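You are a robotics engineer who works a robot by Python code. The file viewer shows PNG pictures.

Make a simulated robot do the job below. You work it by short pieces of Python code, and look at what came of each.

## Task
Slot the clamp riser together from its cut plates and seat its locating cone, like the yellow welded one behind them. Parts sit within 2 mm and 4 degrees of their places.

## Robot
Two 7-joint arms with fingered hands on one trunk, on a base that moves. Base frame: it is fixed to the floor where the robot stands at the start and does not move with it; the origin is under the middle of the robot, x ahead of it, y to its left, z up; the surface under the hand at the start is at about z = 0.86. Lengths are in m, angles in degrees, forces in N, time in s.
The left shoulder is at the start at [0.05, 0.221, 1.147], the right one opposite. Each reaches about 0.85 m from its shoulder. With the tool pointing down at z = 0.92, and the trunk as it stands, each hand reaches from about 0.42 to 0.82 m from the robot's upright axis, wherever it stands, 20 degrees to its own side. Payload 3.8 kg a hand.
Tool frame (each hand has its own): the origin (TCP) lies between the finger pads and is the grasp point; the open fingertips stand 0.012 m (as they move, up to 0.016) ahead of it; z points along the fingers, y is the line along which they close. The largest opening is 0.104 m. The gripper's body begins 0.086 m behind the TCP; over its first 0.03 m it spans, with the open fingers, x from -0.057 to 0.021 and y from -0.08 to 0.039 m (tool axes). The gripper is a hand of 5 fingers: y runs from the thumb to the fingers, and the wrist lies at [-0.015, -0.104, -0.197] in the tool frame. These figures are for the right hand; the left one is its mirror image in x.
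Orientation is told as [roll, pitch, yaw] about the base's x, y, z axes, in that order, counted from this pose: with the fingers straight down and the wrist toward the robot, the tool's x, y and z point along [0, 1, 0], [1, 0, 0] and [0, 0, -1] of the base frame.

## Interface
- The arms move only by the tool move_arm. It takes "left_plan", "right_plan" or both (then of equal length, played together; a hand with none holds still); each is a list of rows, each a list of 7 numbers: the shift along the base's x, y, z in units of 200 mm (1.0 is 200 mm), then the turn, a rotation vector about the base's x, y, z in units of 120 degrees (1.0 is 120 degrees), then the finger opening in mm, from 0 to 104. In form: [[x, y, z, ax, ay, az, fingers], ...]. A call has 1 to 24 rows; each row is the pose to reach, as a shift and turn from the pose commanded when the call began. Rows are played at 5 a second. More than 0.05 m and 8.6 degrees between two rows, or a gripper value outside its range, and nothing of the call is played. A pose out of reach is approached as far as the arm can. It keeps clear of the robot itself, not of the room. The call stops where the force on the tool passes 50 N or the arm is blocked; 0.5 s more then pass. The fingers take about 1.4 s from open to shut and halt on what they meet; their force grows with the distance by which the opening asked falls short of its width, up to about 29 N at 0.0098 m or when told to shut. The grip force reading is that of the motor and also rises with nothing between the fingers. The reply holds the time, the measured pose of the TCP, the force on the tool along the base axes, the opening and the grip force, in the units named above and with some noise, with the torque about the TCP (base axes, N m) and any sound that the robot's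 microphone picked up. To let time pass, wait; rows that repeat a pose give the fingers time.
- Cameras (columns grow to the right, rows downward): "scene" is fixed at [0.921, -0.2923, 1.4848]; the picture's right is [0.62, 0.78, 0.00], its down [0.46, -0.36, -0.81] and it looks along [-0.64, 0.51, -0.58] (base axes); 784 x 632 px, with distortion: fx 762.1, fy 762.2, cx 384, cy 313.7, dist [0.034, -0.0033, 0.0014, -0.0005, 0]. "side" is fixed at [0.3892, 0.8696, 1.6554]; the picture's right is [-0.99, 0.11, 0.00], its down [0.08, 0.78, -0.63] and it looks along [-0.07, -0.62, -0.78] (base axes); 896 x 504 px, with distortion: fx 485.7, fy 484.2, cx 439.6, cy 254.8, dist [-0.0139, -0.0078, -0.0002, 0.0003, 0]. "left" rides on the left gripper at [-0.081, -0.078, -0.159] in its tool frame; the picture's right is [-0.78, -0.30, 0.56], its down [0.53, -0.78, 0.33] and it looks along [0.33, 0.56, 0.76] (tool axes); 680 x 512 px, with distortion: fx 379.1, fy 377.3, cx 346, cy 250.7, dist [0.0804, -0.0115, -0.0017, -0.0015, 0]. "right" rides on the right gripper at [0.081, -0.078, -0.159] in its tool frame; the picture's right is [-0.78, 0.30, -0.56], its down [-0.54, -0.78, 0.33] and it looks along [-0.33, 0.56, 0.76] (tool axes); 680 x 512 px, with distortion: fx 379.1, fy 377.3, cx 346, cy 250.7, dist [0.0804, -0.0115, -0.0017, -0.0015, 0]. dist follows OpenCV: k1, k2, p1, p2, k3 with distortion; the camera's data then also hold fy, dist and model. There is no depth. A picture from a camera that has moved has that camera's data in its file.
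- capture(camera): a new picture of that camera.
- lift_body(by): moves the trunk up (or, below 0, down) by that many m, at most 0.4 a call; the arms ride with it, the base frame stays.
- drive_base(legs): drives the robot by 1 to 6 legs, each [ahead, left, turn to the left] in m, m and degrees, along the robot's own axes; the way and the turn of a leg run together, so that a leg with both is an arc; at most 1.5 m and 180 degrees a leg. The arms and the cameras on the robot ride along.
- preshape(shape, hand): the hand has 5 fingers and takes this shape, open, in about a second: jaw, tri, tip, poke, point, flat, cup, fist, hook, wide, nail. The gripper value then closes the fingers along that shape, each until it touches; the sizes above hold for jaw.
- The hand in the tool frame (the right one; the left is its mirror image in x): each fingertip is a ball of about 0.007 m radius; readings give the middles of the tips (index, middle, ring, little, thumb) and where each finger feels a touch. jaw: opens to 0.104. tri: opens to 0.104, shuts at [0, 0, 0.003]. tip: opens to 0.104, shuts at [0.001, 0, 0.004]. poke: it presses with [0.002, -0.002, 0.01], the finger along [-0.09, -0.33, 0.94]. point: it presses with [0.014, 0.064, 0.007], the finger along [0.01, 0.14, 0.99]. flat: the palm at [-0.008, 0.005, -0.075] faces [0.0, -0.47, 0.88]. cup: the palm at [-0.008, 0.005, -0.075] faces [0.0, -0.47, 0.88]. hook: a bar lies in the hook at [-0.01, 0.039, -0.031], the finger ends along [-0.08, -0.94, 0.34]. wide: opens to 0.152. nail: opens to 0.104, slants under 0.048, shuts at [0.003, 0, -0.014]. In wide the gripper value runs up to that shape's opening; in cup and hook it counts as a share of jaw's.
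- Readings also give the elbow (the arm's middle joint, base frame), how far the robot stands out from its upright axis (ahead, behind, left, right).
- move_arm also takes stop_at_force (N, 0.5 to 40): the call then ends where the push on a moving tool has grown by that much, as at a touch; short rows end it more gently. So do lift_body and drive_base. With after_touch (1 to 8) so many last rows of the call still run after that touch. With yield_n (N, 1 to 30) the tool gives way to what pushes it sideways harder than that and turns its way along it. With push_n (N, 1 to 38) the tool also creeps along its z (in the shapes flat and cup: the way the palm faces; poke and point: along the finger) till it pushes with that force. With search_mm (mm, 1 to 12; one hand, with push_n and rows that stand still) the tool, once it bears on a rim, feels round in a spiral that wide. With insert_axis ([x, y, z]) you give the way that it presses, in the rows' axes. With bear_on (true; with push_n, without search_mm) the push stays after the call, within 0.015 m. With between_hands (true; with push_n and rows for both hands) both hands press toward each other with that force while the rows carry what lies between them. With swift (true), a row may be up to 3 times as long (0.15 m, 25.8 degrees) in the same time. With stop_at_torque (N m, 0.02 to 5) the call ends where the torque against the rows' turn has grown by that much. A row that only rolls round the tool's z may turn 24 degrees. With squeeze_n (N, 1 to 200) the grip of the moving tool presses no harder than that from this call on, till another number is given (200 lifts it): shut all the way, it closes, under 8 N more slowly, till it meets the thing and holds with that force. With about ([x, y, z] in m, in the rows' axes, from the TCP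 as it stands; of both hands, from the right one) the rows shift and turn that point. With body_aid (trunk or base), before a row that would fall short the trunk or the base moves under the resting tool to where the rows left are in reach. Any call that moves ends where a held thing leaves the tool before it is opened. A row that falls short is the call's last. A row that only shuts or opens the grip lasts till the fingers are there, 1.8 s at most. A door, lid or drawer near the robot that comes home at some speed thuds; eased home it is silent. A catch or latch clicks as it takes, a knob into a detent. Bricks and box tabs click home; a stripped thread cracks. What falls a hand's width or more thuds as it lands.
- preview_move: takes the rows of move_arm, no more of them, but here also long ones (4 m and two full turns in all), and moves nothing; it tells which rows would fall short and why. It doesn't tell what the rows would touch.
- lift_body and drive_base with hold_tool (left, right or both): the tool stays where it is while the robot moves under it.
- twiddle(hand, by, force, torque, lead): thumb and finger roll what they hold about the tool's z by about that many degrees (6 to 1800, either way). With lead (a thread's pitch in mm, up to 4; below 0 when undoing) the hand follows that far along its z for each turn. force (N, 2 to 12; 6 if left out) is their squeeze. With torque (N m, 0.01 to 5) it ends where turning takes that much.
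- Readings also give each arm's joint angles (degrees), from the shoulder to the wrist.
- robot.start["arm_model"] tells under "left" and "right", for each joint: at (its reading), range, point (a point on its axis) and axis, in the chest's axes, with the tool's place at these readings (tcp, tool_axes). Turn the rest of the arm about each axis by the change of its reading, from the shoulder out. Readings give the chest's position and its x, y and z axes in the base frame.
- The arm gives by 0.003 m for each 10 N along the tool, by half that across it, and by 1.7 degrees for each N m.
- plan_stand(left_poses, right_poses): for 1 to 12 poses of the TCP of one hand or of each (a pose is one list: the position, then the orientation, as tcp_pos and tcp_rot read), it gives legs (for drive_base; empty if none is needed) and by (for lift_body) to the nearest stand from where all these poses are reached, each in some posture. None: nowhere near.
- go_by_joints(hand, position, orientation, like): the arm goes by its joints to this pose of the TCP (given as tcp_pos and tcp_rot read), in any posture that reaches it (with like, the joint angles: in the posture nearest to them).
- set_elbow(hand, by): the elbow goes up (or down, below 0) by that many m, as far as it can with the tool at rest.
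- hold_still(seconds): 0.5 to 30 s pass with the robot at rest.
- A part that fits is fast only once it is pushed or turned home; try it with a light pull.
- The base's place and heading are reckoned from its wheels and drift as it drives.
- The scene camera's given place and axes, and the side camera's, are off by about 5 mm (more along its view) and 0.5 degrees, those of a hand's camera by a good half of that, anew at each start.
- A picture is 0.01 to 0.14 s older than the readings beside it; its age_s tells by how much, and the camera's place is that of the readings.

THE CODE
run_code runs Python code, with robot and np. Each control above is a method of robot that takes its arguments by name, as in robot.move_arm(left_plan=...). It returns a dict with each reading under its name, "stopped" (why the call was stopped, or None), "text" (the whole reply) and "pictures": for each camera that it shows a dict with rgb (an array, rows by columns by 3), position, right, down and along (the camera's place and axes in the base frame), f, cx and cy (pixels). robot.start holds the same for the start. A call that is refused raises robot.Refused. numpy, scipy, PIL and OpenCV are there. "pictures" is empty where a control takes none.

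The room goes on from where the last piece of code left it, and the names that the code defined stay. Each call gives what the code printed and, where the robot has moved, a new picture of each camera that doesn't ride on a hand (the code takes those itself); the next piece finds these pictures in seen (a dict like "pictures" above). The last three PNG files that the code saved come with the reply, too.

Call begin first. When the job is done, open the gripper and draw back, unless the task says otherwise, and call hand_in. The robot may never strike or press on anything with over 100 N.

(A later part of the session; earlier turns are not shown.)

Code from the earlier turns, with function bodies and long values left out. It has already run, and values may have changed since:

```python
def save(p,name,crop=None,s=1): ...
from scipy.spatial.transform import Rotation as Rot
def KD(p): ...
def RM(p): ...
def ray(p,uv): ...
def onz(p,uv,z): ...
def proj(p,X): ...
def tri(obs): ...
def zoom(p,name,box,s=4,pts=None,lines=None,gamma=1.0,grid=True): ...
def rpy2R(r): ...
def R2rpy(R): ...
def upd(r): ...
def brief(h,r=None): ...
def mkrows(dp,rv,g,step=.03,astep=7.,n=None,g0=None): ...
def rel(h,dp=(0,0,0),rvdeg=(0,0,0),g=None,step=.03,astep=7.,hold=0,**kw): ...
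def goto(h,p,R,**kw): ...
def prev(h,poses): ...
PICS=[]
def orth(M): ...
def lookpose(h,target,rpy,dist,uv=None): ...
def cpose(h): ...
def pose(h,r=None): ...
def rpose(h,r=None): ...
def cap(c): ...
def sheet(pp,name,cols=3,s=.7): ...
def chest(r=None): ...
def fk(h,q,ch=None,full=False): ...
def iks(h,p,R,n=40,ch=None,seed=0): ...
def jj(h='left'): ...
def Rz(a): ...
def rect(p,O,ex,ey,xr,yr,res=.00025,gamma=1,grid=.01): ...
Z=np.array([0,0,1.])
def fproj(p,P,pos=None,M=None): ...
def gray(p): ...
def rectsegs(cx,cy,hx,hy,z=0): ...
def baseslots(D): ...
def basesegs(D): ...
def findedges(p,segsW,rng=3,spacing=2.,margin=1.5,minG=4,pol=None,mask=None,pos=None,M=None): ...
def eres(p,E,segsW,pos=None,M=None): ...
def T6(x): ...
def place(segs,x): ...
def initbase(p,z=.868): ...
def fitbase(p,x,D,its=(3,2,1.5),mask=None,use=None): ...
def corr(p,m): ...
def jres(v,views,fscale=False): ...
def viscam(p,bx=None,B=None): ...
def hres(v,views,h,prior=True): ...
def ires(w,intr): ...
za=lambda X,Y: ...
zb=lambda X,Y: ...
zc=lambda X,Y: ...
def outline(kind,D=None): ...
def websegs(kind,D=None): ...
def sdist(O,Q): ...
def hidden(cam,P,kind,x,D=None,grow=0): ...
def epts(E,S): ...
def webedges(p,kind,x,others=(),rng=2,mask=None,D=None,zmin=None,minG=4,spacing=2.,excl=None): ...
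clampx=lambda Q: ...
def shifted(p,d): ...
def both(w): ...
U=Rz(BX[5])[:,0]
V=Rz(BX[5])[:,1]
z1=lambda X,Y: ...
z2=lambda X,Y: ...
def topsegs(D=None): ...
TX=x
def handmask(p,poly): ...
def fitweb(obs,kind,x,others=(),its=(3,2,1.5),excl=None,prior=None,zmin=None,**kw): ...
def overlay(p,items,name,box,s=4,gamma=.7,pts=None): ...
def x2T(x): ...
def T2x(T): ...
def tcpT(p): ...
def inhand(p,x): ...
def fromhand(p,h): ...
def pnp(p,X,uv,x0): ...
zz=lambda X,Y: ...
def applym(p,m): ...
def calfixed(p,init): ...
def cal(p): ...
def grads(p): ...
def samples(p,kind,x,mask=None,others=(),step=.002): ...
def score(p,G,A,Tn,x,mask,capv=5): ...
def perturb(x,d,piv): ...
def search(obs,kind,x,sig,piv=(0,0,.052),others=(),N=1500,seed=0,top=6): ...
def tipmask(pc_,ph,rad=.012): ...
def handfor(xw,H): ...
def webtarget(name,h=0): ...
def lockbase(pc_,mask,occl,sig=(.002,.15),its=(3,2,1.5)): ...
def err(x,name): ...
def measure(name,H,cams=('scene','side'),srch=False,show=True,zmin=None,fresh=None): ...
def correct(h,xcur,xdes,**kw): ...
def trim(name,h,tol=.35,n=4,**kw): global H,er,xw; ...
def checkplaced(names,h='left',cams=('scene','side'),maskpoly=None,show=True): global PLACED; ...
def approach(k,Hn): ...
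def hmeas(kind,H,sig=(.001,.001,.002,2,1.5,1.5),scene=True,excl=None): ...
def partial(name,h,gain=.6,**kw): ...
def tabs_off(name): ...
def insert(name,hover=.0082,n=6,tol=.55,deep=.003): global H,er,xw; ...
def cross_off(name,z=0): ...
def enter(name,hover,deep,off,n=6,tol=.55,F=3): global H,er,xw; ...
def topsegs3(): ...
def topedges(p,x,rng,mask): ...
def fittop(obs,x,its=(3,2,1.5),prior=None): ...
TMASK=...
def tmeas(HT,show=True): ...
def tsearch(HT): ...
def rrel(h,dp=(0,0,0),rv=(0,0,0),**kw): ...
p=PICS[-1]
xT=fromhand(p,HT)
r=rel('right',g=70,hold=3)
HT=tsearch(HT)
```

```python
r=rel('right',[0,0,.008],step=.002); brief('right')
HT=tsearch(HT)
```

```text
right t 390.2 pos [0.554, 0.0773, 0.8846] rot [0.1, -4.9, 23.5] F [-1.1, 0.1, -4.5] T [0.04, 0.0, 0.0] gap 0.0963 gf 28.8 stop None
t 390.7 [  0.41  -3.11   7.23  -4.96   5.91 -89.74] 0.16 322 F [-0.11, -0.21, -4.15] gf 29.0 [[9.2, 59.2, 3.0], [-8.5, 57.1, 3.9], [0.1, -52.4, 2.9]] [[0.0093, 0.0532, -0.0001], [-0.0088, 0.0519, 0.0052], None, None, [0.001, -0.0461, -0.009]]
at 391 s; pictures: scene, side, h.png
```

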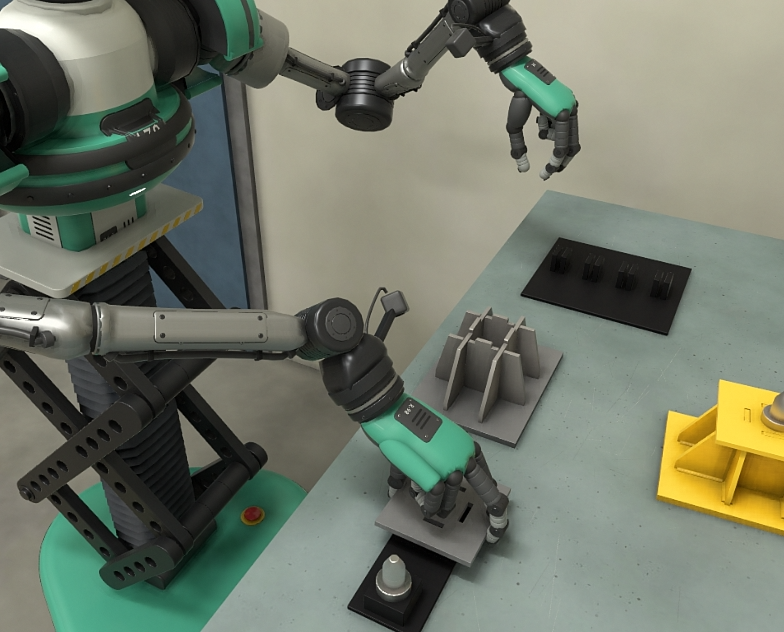

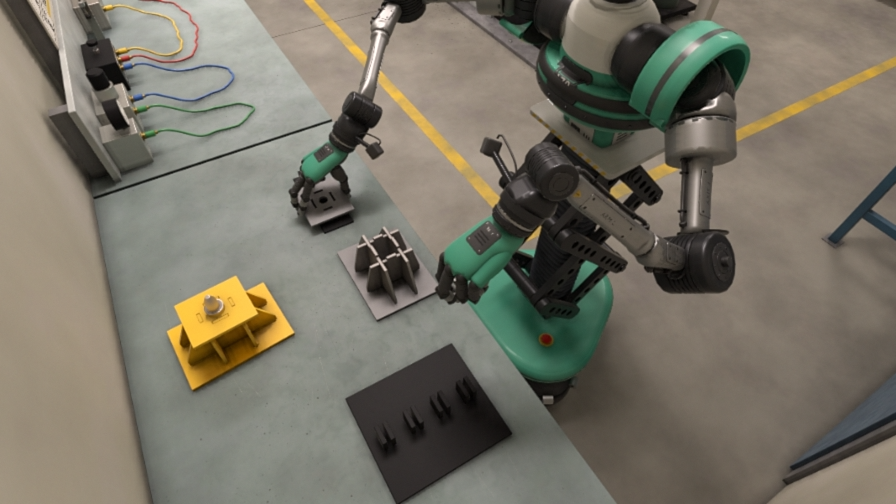

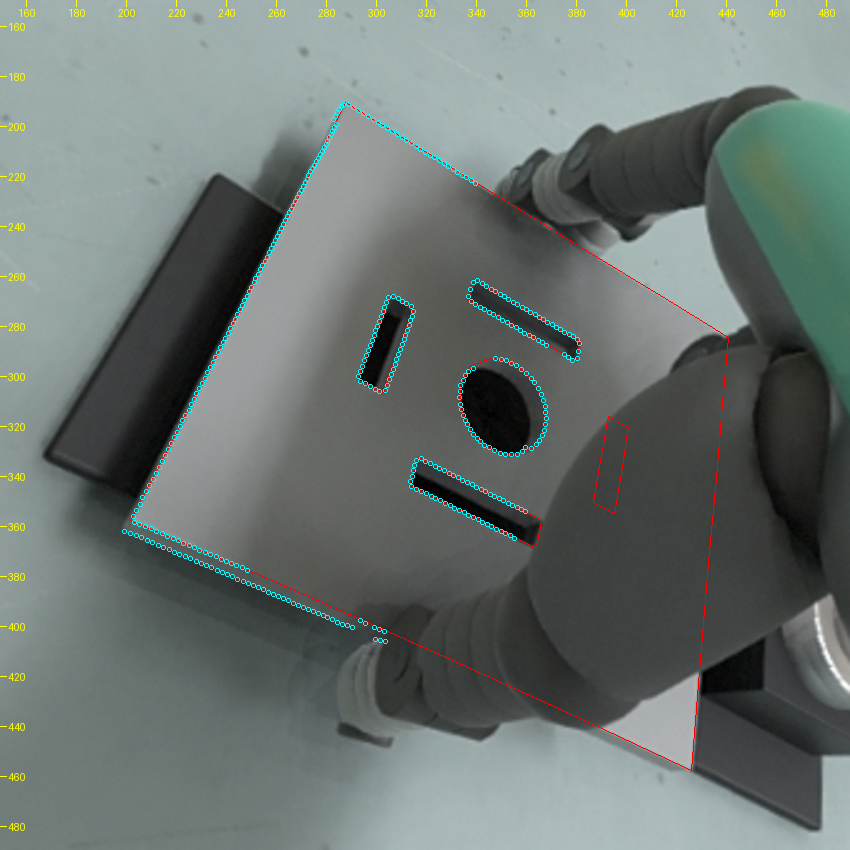

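```python
r=rel('right',[0,0,-.0075],step=.002,stop_at_force=8); brief('right')
r=rrel('right',g=104,hold=3); brief('right'); print(r.get('right_touch'))
HT=tsearch(np.array([0,0,.008,0,5,-89.5]))
p=PICS[-1]; xT=fromhand(p,HT); print((xT[:3]-TX[:3])@np.c_[U,V,Z]*1e3,xT[3:])
xT[3:5]=0
HD=np.array([-.0015,0.0005,.0112,0,2.3,-90.])
P_,R_=handfor(xT,HD); t,R=pose('right'); print((P_-t)@np.c_[U,V,Z]*1e3)
r=rrel('right',P_-t,Rot.from_matrix(R_@R.T).as_rotvec(degrees=True),step=.001,astep=1,stop_at_force=7); brief('right'); print(r.get('right_touch'))
HT=tsearch(HD)
```

```text
right t 392.0 pos [0.5535, 0.0795, 0.8793] rot [0.3, -5.5, 23.7] F [-1.1, -1.0, 2.8] T [0.14, -0.16, -0.04] gap 0.0963 gf 28.9 stop None
right t 397.8 pos [0.5538, 0.0794, 0.88] rot [0.2, -5.6, 23.6] F [2.3, 0.8, 2.8] T [0.17, -0.15, -0.06] gap 0.0964 gf 0.0 stop None
[[0.0081, 0.0523, -0.0006], [-0.0105, 0.0524, 0.0038], None, None, [0.0014, -0.047, -0.0087]]
t 398.5 [  0.32  -2.04   6.53   0.01   5.87 -89.52] 0.13 338 F [1.39, 1.04, 4.07] gf 0.0 [[7.8, 57.8, 2.8], [-8.9, 58.6, 4.2], [1.7, -54.7, 3.4]] [[0.0091, 0.0519, -0.001], [-0.0089, 0.0526, 0.004], None, None, [0.0012, -0.0483, -0.0094]]
[ 4.3661 -0.3629 -0.5361] [ 0.1099  0.3374 24.0037]
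[ 2.3376  1.7631 -4.3828]
right t 403.3 pos [0.5555, 0.0808, 0.8763] rot [0.3, -2.6, 24.1] F [-0.2, -2.0, 5.1] T [0.17, -0.19, -0.11] gap 0.0929 gf 0.0 stop None
[[0.0087, 0.0495, -0.0064], None, None, None, [-0.0008, -0.0498, -0.0086]]
t 404.0 [ -0.68  -1.72  10.7   -0.26   2.54 -89.85] 0.15 322 F [0.19, -2.11, 5.26] gf 0.1 [[8.0, 61.3, 2.5], [-10.3, 58.1, 4.5], [-0.5, -55.6, 1.5]] [[0.0088, 0.0506, -0.0077], None, None, None, [0.0009, -0.0484, -0.0096]]
at 404 s; pictures: scene, side, h.png
```

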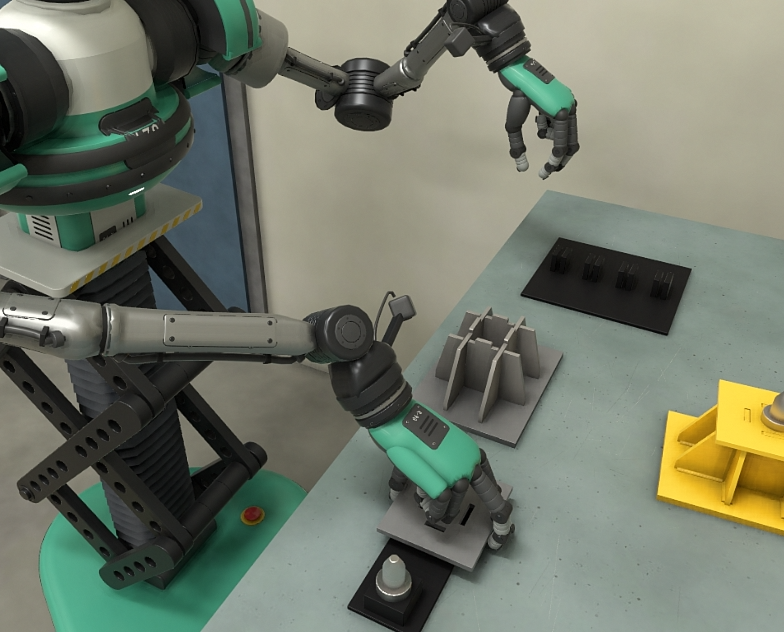

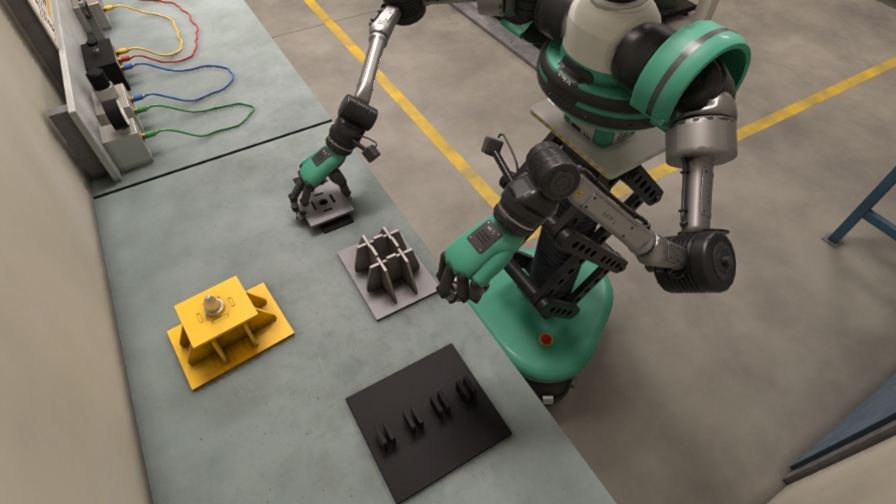

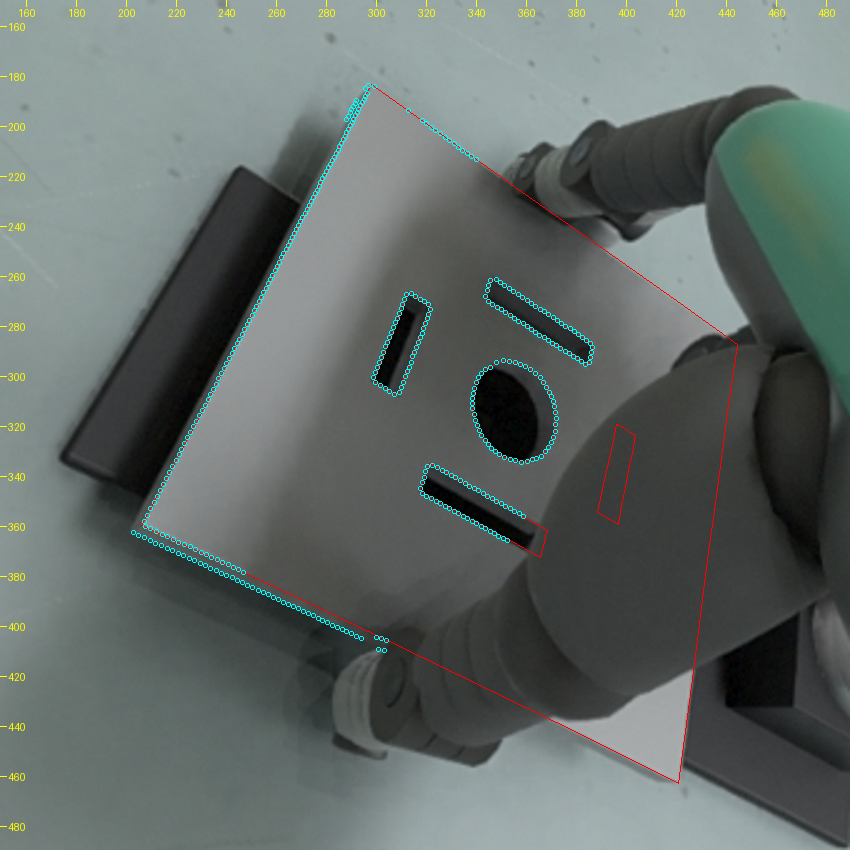

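```python
r=rel('right',g=70,hold=3); brief('right')
HT=tsearch(HT)
r=rel('right',[0,0,.009],step=.002); brief('right')
HT=tsearch(HT)
```

```text
right t 407.8 pos [0.5551, 0.0819, 0.8775] rot [0.3, -2.4, 24.1] F [-1.3, -1.2, 6.6] T [0.23, -0.21, 0.01] gap 0.0953 gf 29.4 stop None
t 408.3 [ -0.74  -1.55   9.26  -0.26   2.35 -90.06] 0.16 325 F [-0.99, -1.72, 7.61] gf 29.3 [[8.7, 59.8, 1.8], [-9.1, 53.8, 4.2], [0.6, -55.2, 3.0]] [[0.0087, 0.0518, -0.0061], [-0.0094, 0.0515, 0.0006], None, None, [0.0001, -0.0479, -0.0107]]
right t 409.8 pos [0.5548, 0.0806, 0.8818] rot [0.1, -1.8, 24.2] F [-1.0, 0.5, -2.2] T [0.11, -0.03, 0.06] gap 0.095 gf 29.4 stop None
t 410.3 [  0.08  -1.81   8.56  -3.93   3.29 -91.05] 0.18 331 F [-1.17, 0.23, -1.81] gf 29.3 [[8.7, 59.8, 1.8], [-10.3, 53.7, 5.2], [2.2, -54.1, 2.5]] [[0.0084, 0.052, -0.0039], [-0.0093, 0.0518, 0.0008], None, None, [0.0032, -0.0479, -0.01]]
at 410 s; pictures: scene, side, h.png
```

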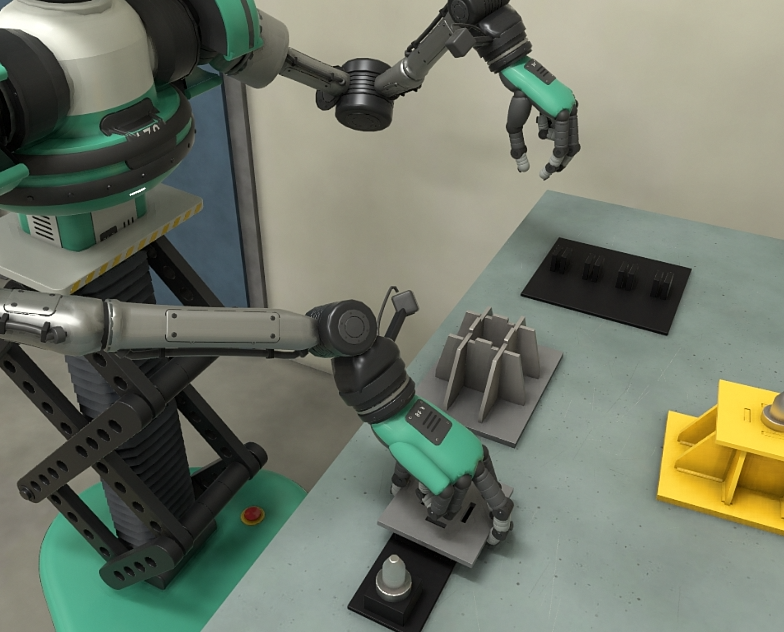

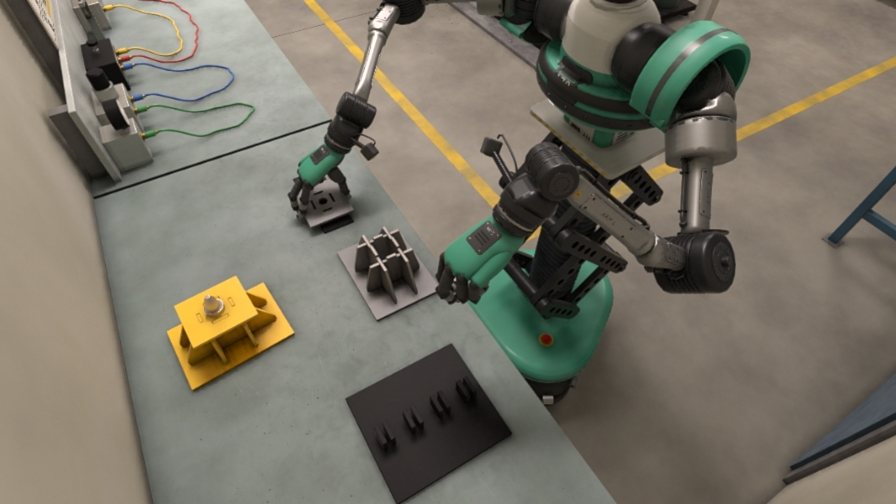

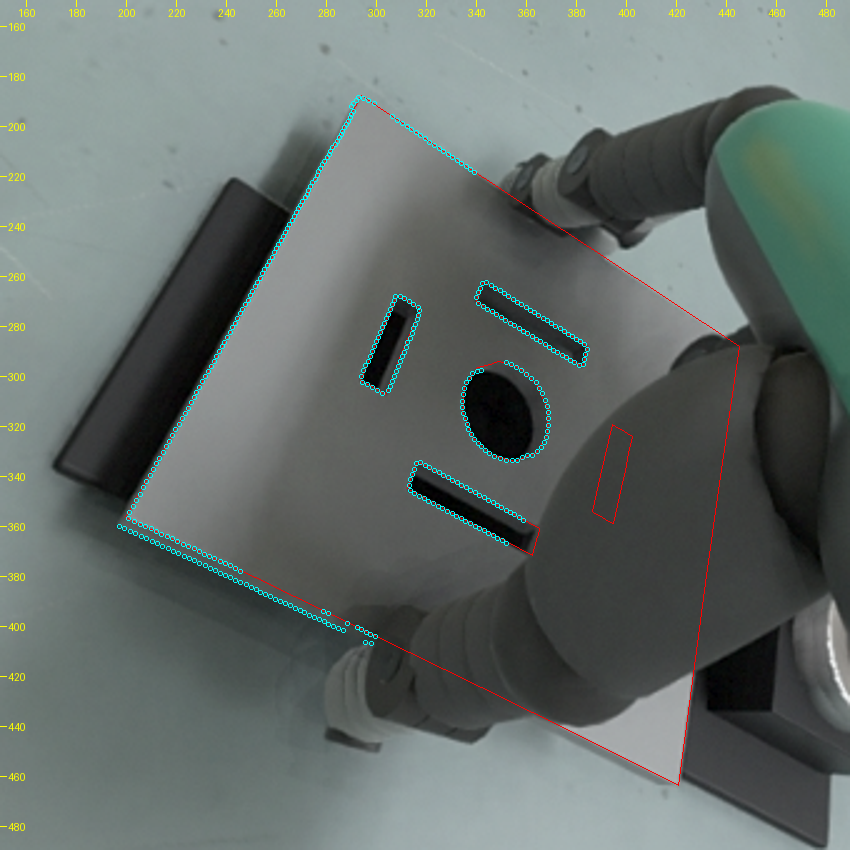

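```python
r=rel('right',[0,0,.003],U*4.0,step=.002,astep=1.5); brief('right')
HT=tsearch(HT+[0,0,0,-2,0,0]); print(fromhand(PICS[-1],HT))
r=rel('right',[0,0,.003],U*1.5,step=.002,astep=1.5); brief('right')
HT=tsearch(HT); print(fromhand(PICS[-1],HT))
```

```text
right t 411.3 pos [0.5561, 0.0814, 0.8854] rot [4.1, -1.8, 24.1] F [0.5, 1.3, -3.2] T [0.09, 0.02, 0.02] gap 0.095 gf 28.9 stop None
t 411.8 [ -0.68  -0.99   8.74 -10.2    4.73 -89.55] 0.15 310 F [0.46, 0.76, -2.44] gf 29.4 [[10.2, 57.0, 2.9], [-10.1, 54.2, 5.1], [0.5, -53.9, 1.7]] [[0.0091, 0.0513, -0.0023], [-0.0103, 0.0514, 0.0012], None, None, [-0.0008, -0.049, -0.0088]]
[ 0.5574  0.08    0.8931 -6.1723  2.6619 24.8555]
right t 412.6 pos [0.5552, 0.0814, 0.8879] rot [5.4, -1.9, 24.0] F [-0.3, -0.4, -3.0] T [0.11, 0.02, 0.04] gap 0.0955 gf 29.3 stop None
t 413.1 [ -0.01  -1.99   7.85 -15.22   4.5  -90.8 ] 0.12 311 F [-0.31, 0.24, -2.93] gf 29.1 [[9.7, 58.0, 2.6], [-10.2, 54.5, 5.8], [2.0, -53.2, 2.4]] [[0.0078, 0.053, 0.0], [-0.0106, 0.052, 0.0013], None, None, [0.0014, -0.048, -0.0077]]
[ 0.5563  0.0819  0.8949 -9.7973  2.629  23.6094]
at 413 s; pictures: scene, side, h.png
```

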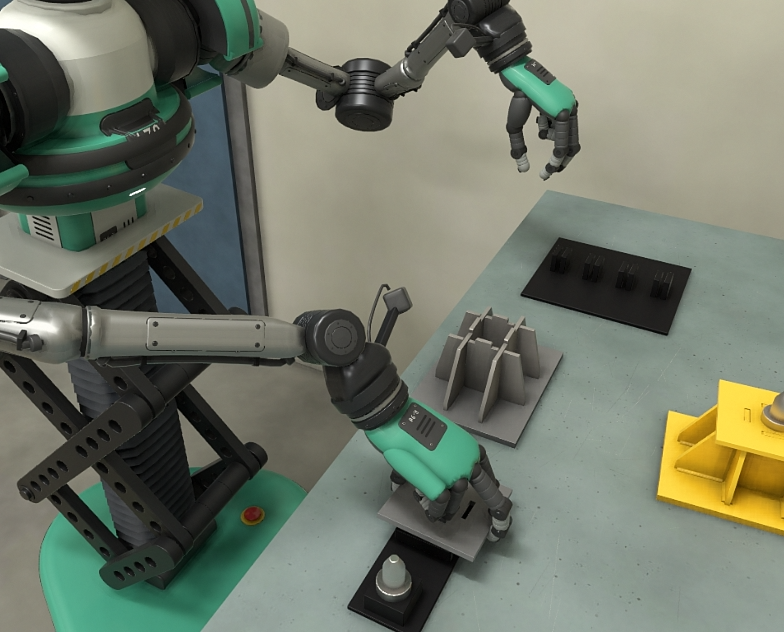

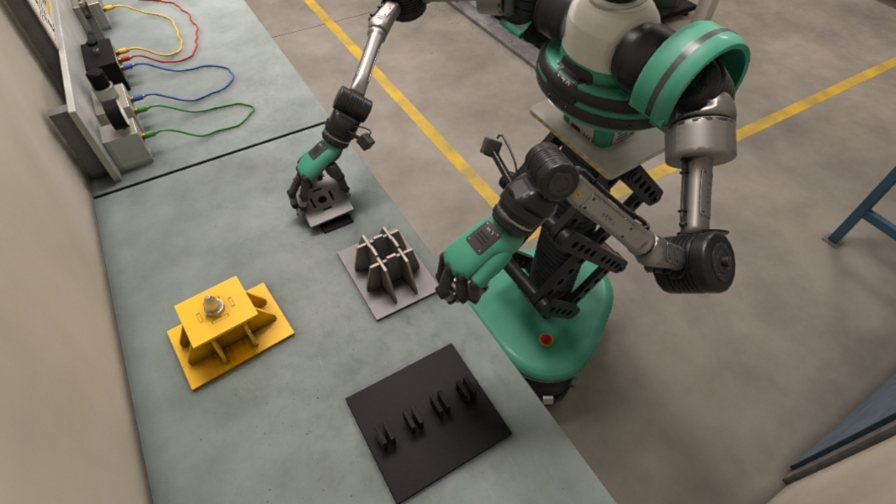

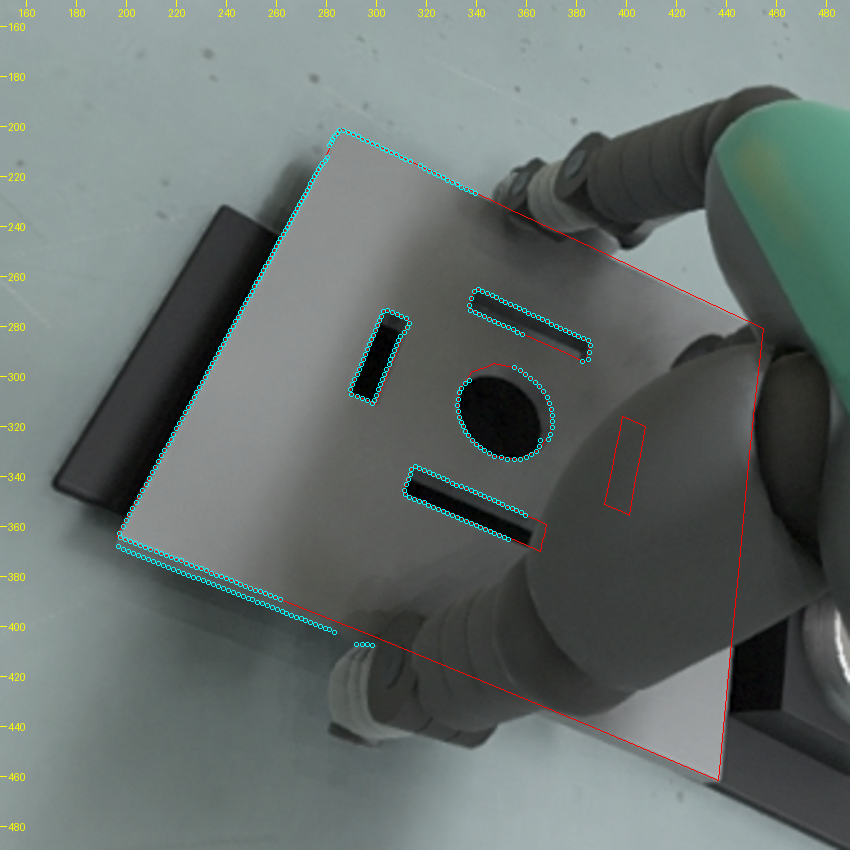

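```python
r=rel('right',[0,0,-.009],U*(-5.5),step=.0015,astep=1,stop_at_force=10); brief('right')
HT=tsearch(HT+[0,0,0,11,-1.5,0]); print(fromhand(PICS[-1],HT))
r=rrel('right',g=104,hold=4); brief('right'); print(r.get('right_touch'))
HT=tsearch(np.array([0,-.001,.007,0,2,-90.])); print(fromhand(PICS[-1],HT))
```

```text
right t 414.9 pos [0.5549, 0.0819, 0.8815] rot [0.3, -2.2, 23.9] F [0.2, -0.2, 3.8] T [0.23, -0.12, 0.01] gap 0.0948 gf 28.6 stop None
t 415.4 [ -1.62  -1.57   6.45  -0.18   5.84 -90.29] 0.15 320 F [0.5, -0.44, 3.64] gf 29.1 [[7.0, 57.9, 3.3], [-7.8, 54.4, 4.6], [1.1, -53.3, 2.9]] [[0.0084, 0.0524, -0.0001], [-0.0088, 0.0512, 0.0035], None, None, [0.0004, -0.0482, -0.0075]]
[ 0.5578  0.081   0.8888 -0.0894  3.377  23.789 ]
right t 421.3 pos [0.5562, 0.0816, 0.8808] rot [0.0, -2.2, 24.0] F [1.8, 0.9, 3.1] T [0.09, -0.13, -0.03] gap 0.0937 gf 0.0 stop None
[[0.0076, 0.0507, -0.0043], None, None, None, [0.0005, -0.0492, -0.0049]]
t 422.1 [ -1.64  -0.39   6.8    0.03   2.13 -90.08] 0.15 323 F [1.73, 0.79, 3.32] gf 0.0 [[6.7, 59.6, 1.4], [-8.9, 57.0, 3.7], [0.7, -55.6, 1.9]] [[0.0082, 0.0515, -0.004], None, None, None, [0.0012, -0.0486, -0.0057]]
[ 0.5571  0.0813  0.8867 -0.105  -0.0077 23.8693]
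at 423 s; pictures: scene, side, h.png
```

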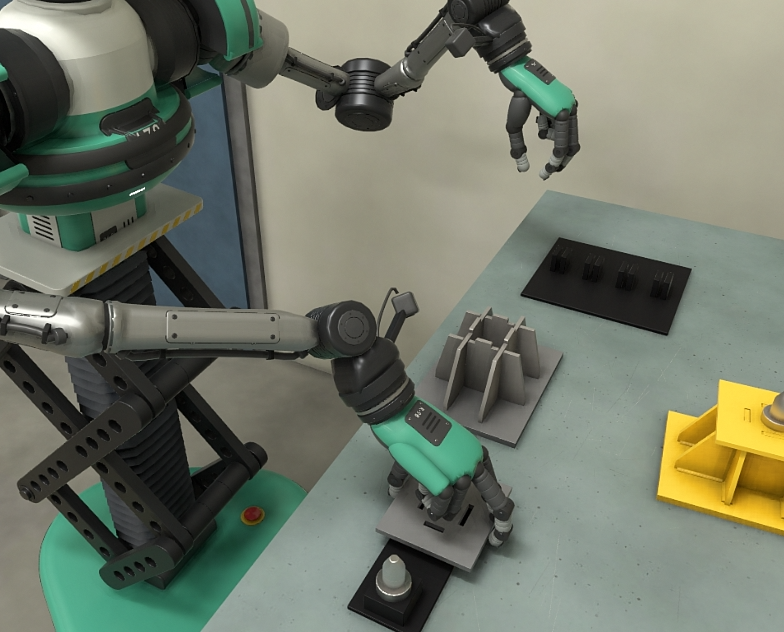

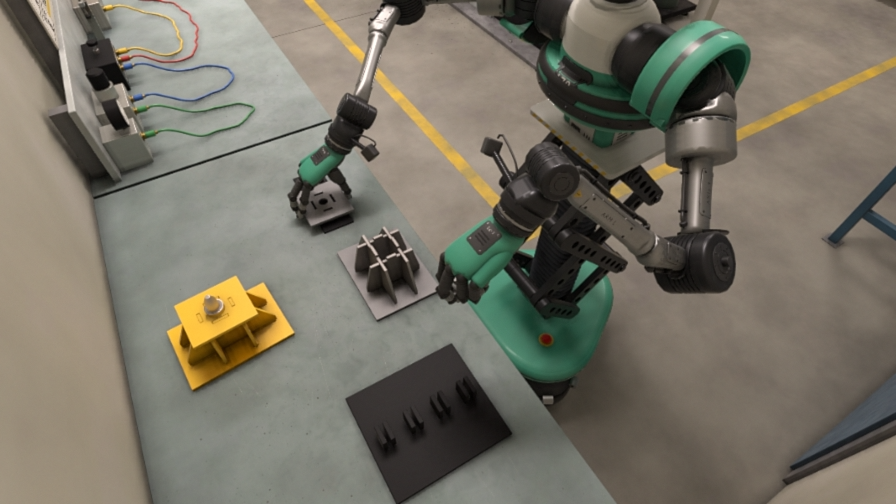

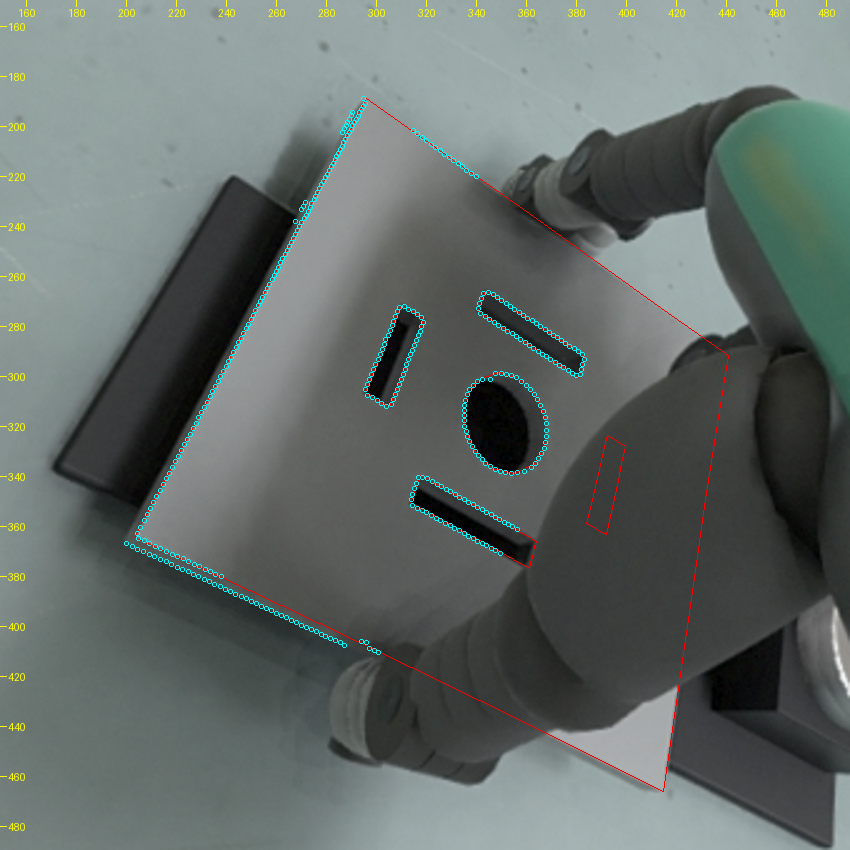

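```python
r=rrel('right',Z*.006+U*.0015,step=.002); brief('right')
r=rrel('right',Z*.012+U*.001,step=.003); brief('right')
r=rrel('right',Z*.035,step=.01); brief('right')
r=upd(robot.preshape(shape='wide',hand='right')); r=rel('right',g=128,hold=3); print(np.round(np.array(r['right_fingertips'])*1e3,1).tolist())
def stand_fit(x0):
    p=cap('right'); pc=cal(p); m=handmask(p,TMASK); best=None
    for du in(-.004,0,.004):
        for dv_ in(-.003,0,.003):
            x,EE,e=fittop([(pc,m)],x0+np.r_[U*du+V*dv_,0,0,0],its=(4,2,1.5),prior=[.02,.02,.002,.3,.3,5])
            sc=(np.abs(eres(pc,EE[0],place(topsegs3(),x)))<.4).sum()
            if best is None or sc>best[0]: best=(sc,x,e)
    print('stand fit',best[0],(best[1][:3]-TX[:3])@np.c_[U,V,Z]*1e3,best[1][3:]); return best[1]
xT=stand_fit(np.array([.5571,.0813,.8867,0,0,23.9]))
```

```text
right t 426.2 pos [0.5564, 0.0824, 0.8843] rot [-0.1, -1.9, 24.0] F [-1.1, -0.7, -1.0] T [0.03, -0.07, 0.0] gap 0.0936 gf 0.1 stop None
right t 428.2 pos [0.5578, 0.0832, 0.8973] rot [0.0, -1.9, 24.0] F [0.6, -0.4, -1.2] T [0.01, 0.0, -0.01] gap 0.097 gf 0.1 stop None
right t 430.4 pos [0.5578, 0.0836, 0.9326] rot [0.0, -1.9, 24.0] F [0.1, 0.3, -0.2] T [-0.02, 0.01, -0.03] gap 0.0967 gf 0.2 stop None
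[[5.5, 70.0, -3.6], [-10.7, 70.4, -3.1], [-26.8, 71.6, -8.7], [-44.5, 68.1, -27.5], [-0.3, -71.9, -5.2]]
stand fit 339 [ 5.6826  0.0234 -1.0083] [-0.2455  0.0008 23.7078]
at 434 s; pictures: scene, side
```

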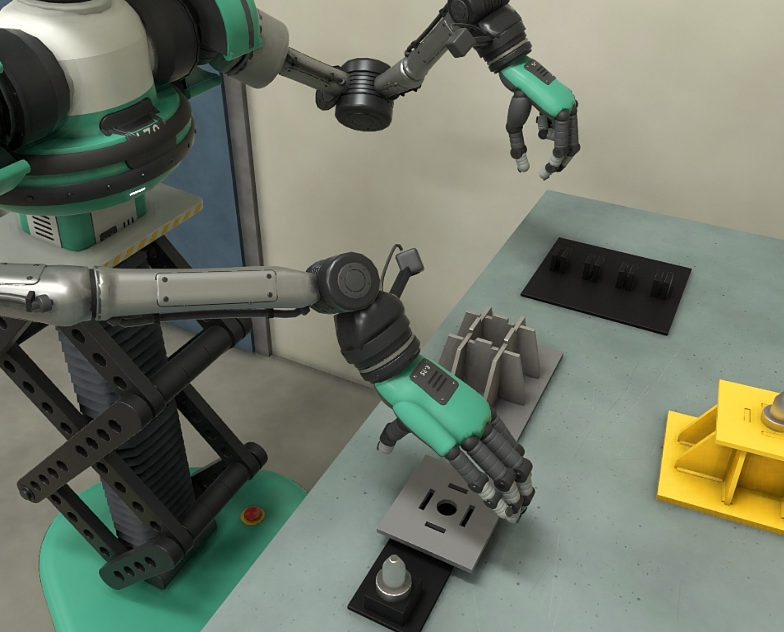

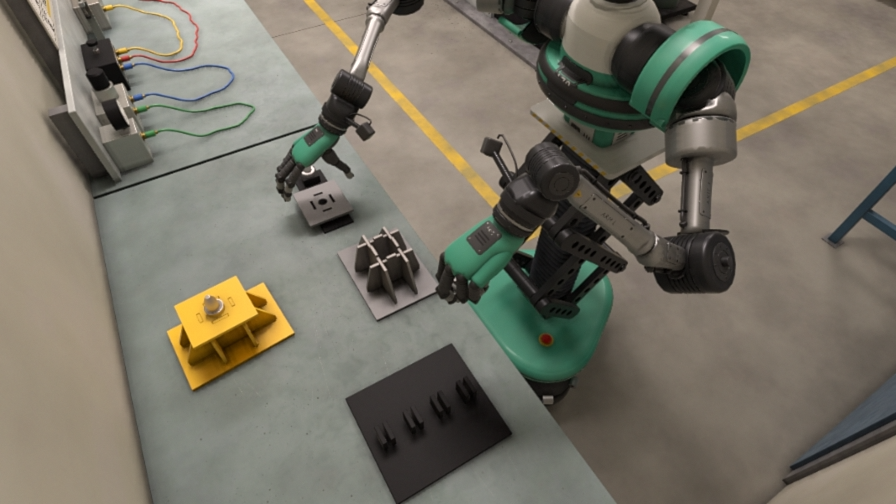

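```python
xT[3:5]=0
HD=np.array([-.010,.005,.010,0,4.,-90.])
P_,R_=handfor(xT,HD)
r=goto('right',P_+Z*.025,R_,step=.01); r=goto('right',P_,R_,step=.005,stop_at_force=5); brief('right')
HT=tsearch(HD)
d=HT-HD
if np.abs(d[:3]).max()>.0012:
    r=rel('right',(V*d[0]-U*d[1]+Z*d[2])*.8,step=.002,stop_at_force=5); HT=tsearch(HD)
r=rel('right',g=114,hold=2); brief('right'); print(np.round(np.array(r['right_fingertips'])*1e3,1).tolist(),r.get('right_touch'))
r=rel('right',g=70,hold=3); brief('right'); print(np.round(np.array(r['right_fingertips'])*1e3,1).tolist(),r.get('right_touch'))
HT=tsearch(HT)
zoom(cap('scene'),'b.png',(340,400,560,600),4)
```

```text
right t 436.7 pos [0.5576, 0.0931, 0.8773] rot [0.2, -3.9, 23.5] F [0.3, 0.3, -0.4] T [0.04, -0.05, 0.0] gap 0.128 gf 0.0 stop None
t 437.2 [-10.96   4.05  10.8    0.06   3.8  -89.7 ] 0.12 361 F [0.16, -0.04, -0.27] gf 0.0 [[5.5, 70.0, -3.6], [-10.7, 70.4, -3.1], [-0.3, -71.9, -5.2]] None
right t 438.6 pos [0.5576, 0.0931, 0.8774] rot [0.2, -3.9, 23.5] F [0.3, 0.3, 0.6] T [-0.01, 0.01, -0.02] gap 0.1148 gf 0.0 stop None
[[6.2, 63.4, -0.2], [-11.2, 63.5, 1.3], [-27.2, 64.6, -2.7], [-43.9, 62.0, -23.4], [-0.1, -63.5, -1.3]] None
right t 440.2 pos [0.5578, 0.0932, 0.8775] rot [0.3, -3.6, 23.5] F [0.7, 0.2, 1.5] T [-0.04, 0.26, -0.08] gap 0.0911 gf 28.9 stop None
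[[5.7, 54.6, 4.8], [-11.9, 51.0, 4.0], [-28.1, 52.7, -1.2], [-43.7, 48.8, -15.8], [0.9, -57.8, 2.0]] [[0.0062, 0.0487, -0.0065], [-0.0111, 0.0491, -0.0009], [-0.0269, 0.0479, -0.0012], None, [0.0007, -0.0513, -0.0123]]
t 440.7 [-11.54   1.37  10.31  -0.15   3.09 -91.74] 0.12 380 F [0.11, -0.28, 1.27] gf 29.2 [[5.7, 54.6, 4.8], [-11.9, 51.0, 4.0], [0.9, -57.8, 2.0]] [[0.006, 0.0499, -0.0068], [-0.0105, 0.0494, -0.0014], [-0.0281, 0.0485, -0.0013], None, [0.0008, -0.0511, -0.0119]]
at 441 s; pictures: scene, side, h.png, b.png
```

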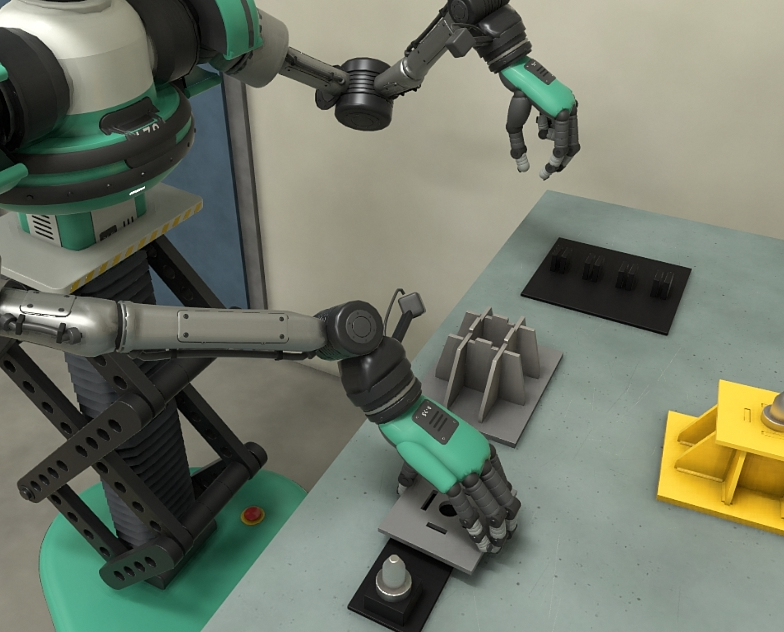

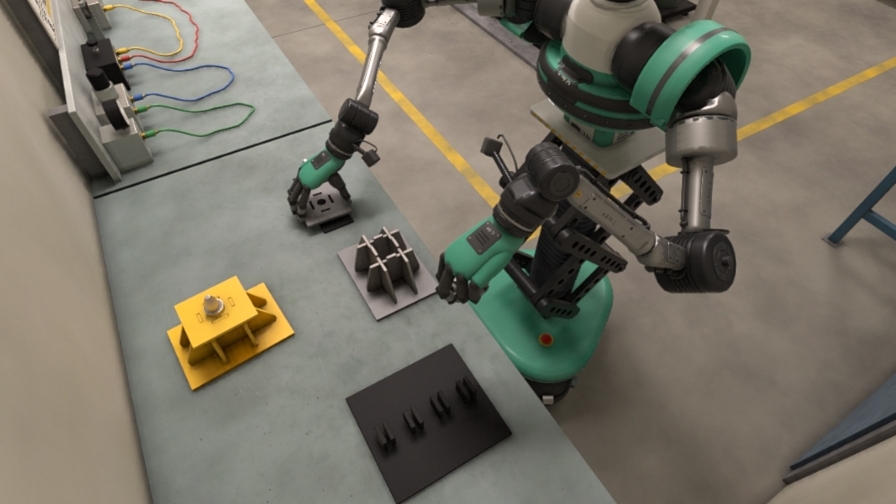

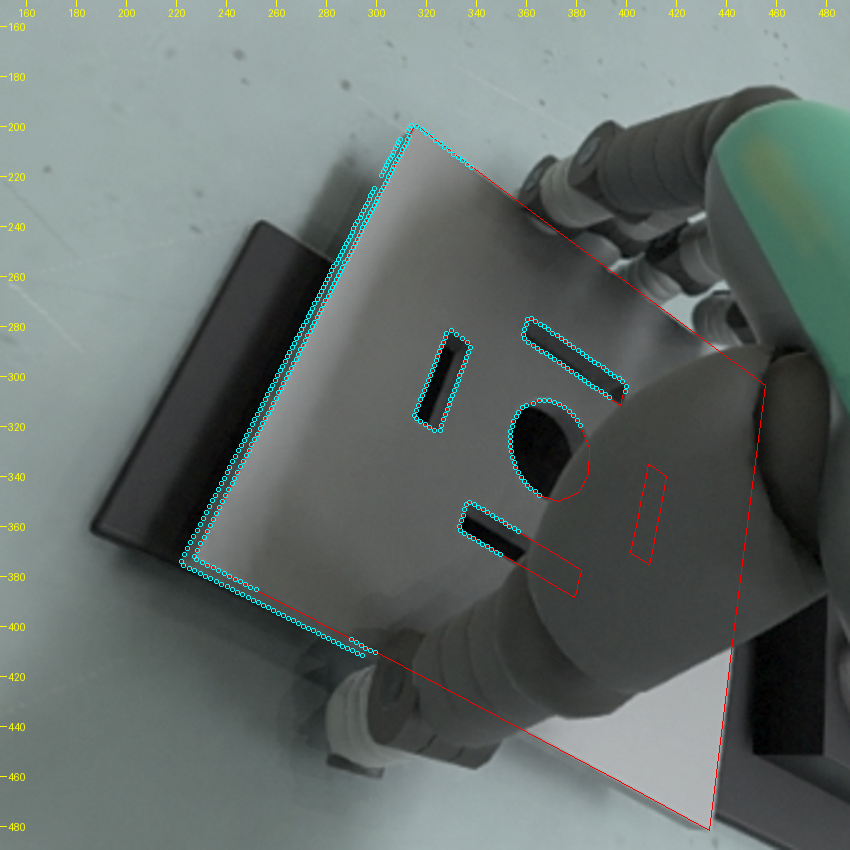

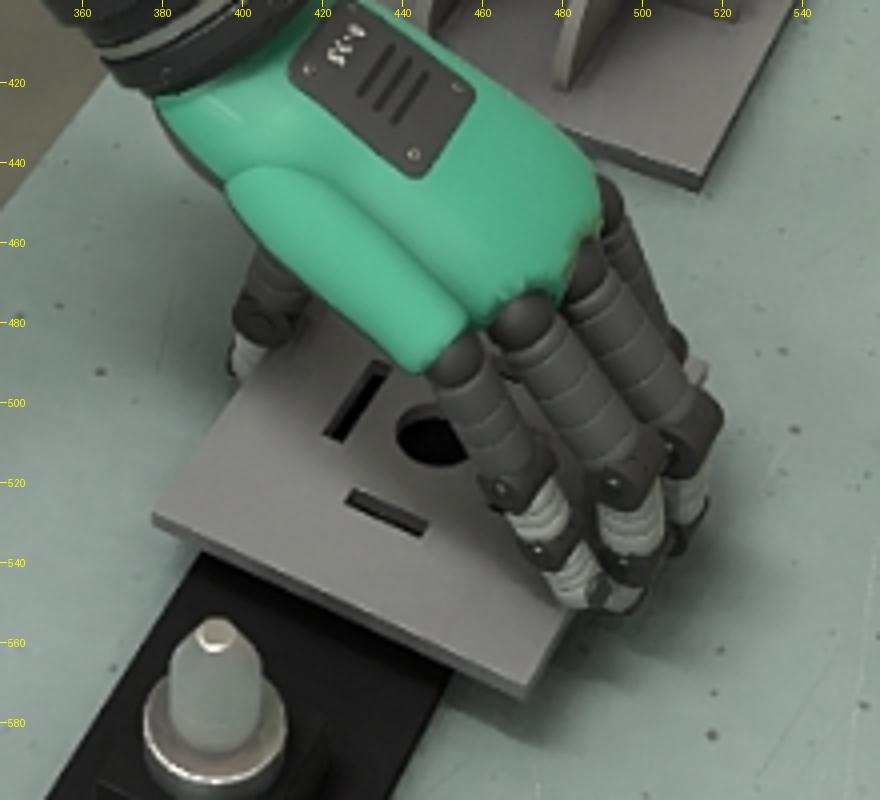

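```python
r=rel('right',[0,0,.007],step=.002); brief('right')
HT=tsearch(HT); print(fromhand(PICS[-1],HT))
```

```text
right t 442.0 pos [0.5582, 0.0925, 0.8817] rot [0.3, -3.9, 23.4] F [-0.7, -0.5, -4.5] T [0.04, 0.02, 0.02] gap 0.0915 gf 28.9 stop None
t 442.5 [-12.04   1.56   8.72   0.76   1.48 -91.1 ] 0.12 373 F [-0.02, 0.23, -5.11] gf 29.0 [[5.7, 54.6, 4.8], [-11.9, 51.0, 4.0], [-1.4, -57.1, 2.8]] [[0.0069, 0.0486, -0.007], [-0.011, 0.049, -0.0012], [-0.0286, 0.0482, -0.0009], None, [0.0003, -0.0503, -0.0085]]
[ 0.5608  0.0796  0.8901  1.0884 -2.3974 22.3477]
at 443 s; pictures: scene, side, h.png
```

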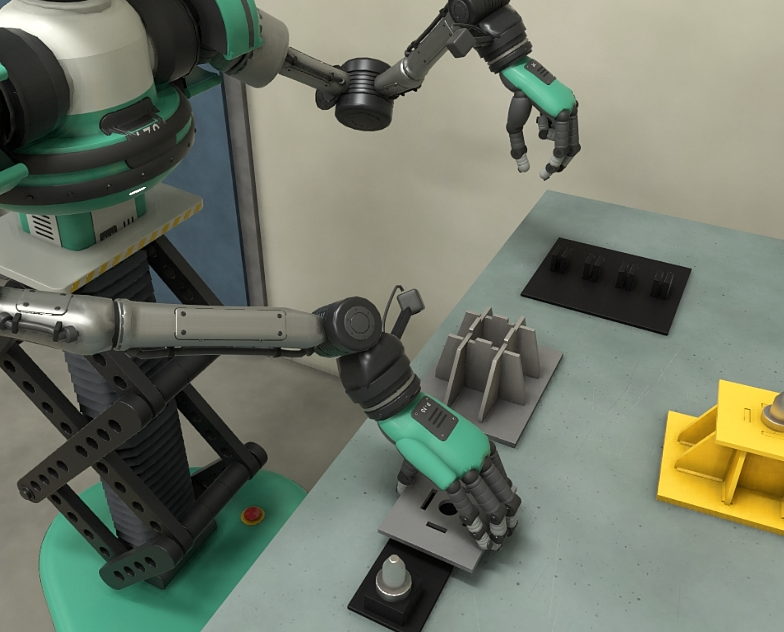

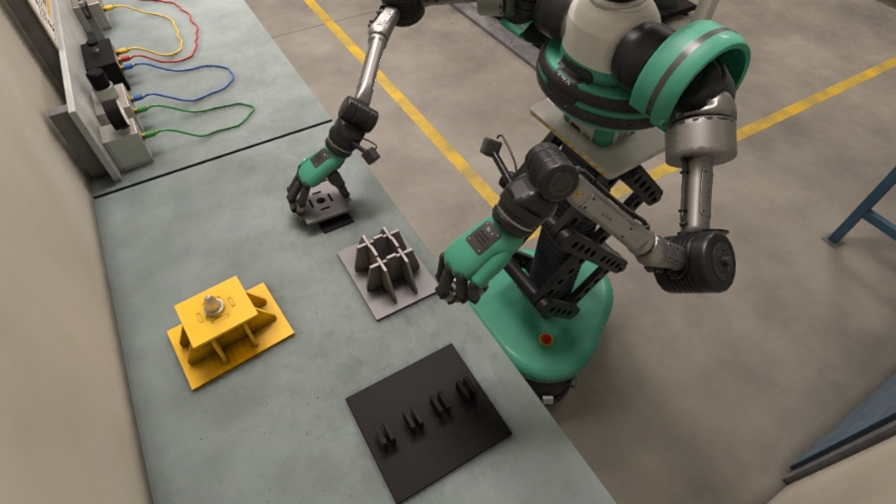

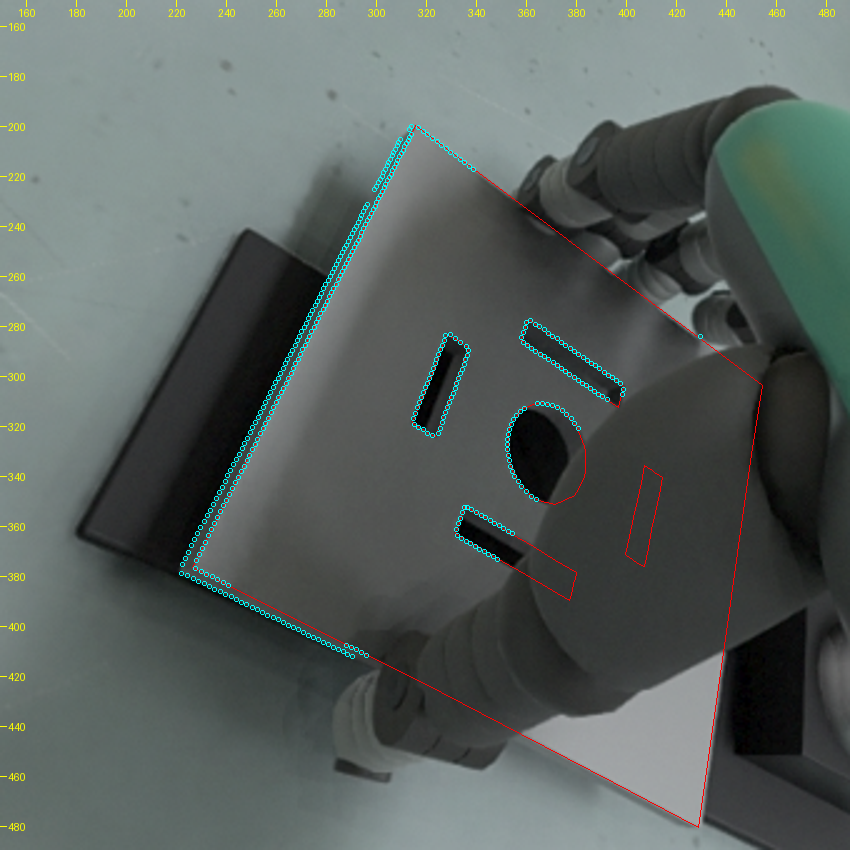

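```python
r=rel('right',[0,0,.004],step=.002); HT=tsearch(HT)
robot.hold_still(seconds=4); HT=tsearch(HT)
rows=[[0,0,z/.2,0,0,0,70.] for z in(.004,0,.004,0)]+[[0,y/.2,0,0,0,0,70.] for y in(.005,0)]
r=upd(robot.move_arm(right_plan=rows)); brief('right'); HT=tsearch(HT); print(fromhand(PICS[-1],HT))
```

```text
t 443.9 [-11.96   1.73   8.88   0.84   1.57 -91.15] 0.13 378 F [0.21, 0.29, -4.79] gf 29.3 [[5.7, 54.6, 4.8], [-11.9, 51.0, 4.0], [-0.7, -58.0, 2.6]] [[0.0063, 0.0491, -0.007], [-0.0112, 0.0491, -0.0016], [-0.0277, 0.048, -0.0009], None, [0.0001, -0.0509, -0.0087]]
t 448.4 [-11.63   1.92   8.95   0.98   1.42 -91.48] 0.13 383 F [0.44, -0.02, -4.52] gf 29.0 [[5.7, 54.6, 4.8], [-11.1, 51.0, 4.5], [-0.3, -57.6, 2.2]] [[0.0066, 0.0491, -0.0071], [-0.011, 0.0488, -0.0018], [-0.0285, 0.0482, -0.0014], None, [0.0014, -0.0507, -0.0089]]
right t 450.1 pos [0.5575, 0.0941, 0.8872] rot [0.4, -3.9, 23.5] F [0.6, 0.2, -5.2] T [0.05, 0.02, 0.01] gap 0.0909 gf 28.7 stop None
t 450.6 [-11.67   1.87   8.91   0.76   1.38 -91.15] 0.13 380 F [0.17, 0.05, -4.48] gf 29.1 [[5.7, 54.6, 4.8], [-11.1, 51.0, 4.5], [-0.3, -57.6, 2.2]] [[0.0069, 0.0486, -0.0064], [-0.0103, 0.0492, -0.001], [-0.0274, 0.0479, -0.0002], None, [0.0001, -0.0514, -0.0088]]
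[ 0.5611  0.0809  0.8959  1.0966 -2.5403 22.3597]
at 451 s; pictures: scene, side, h.png
```

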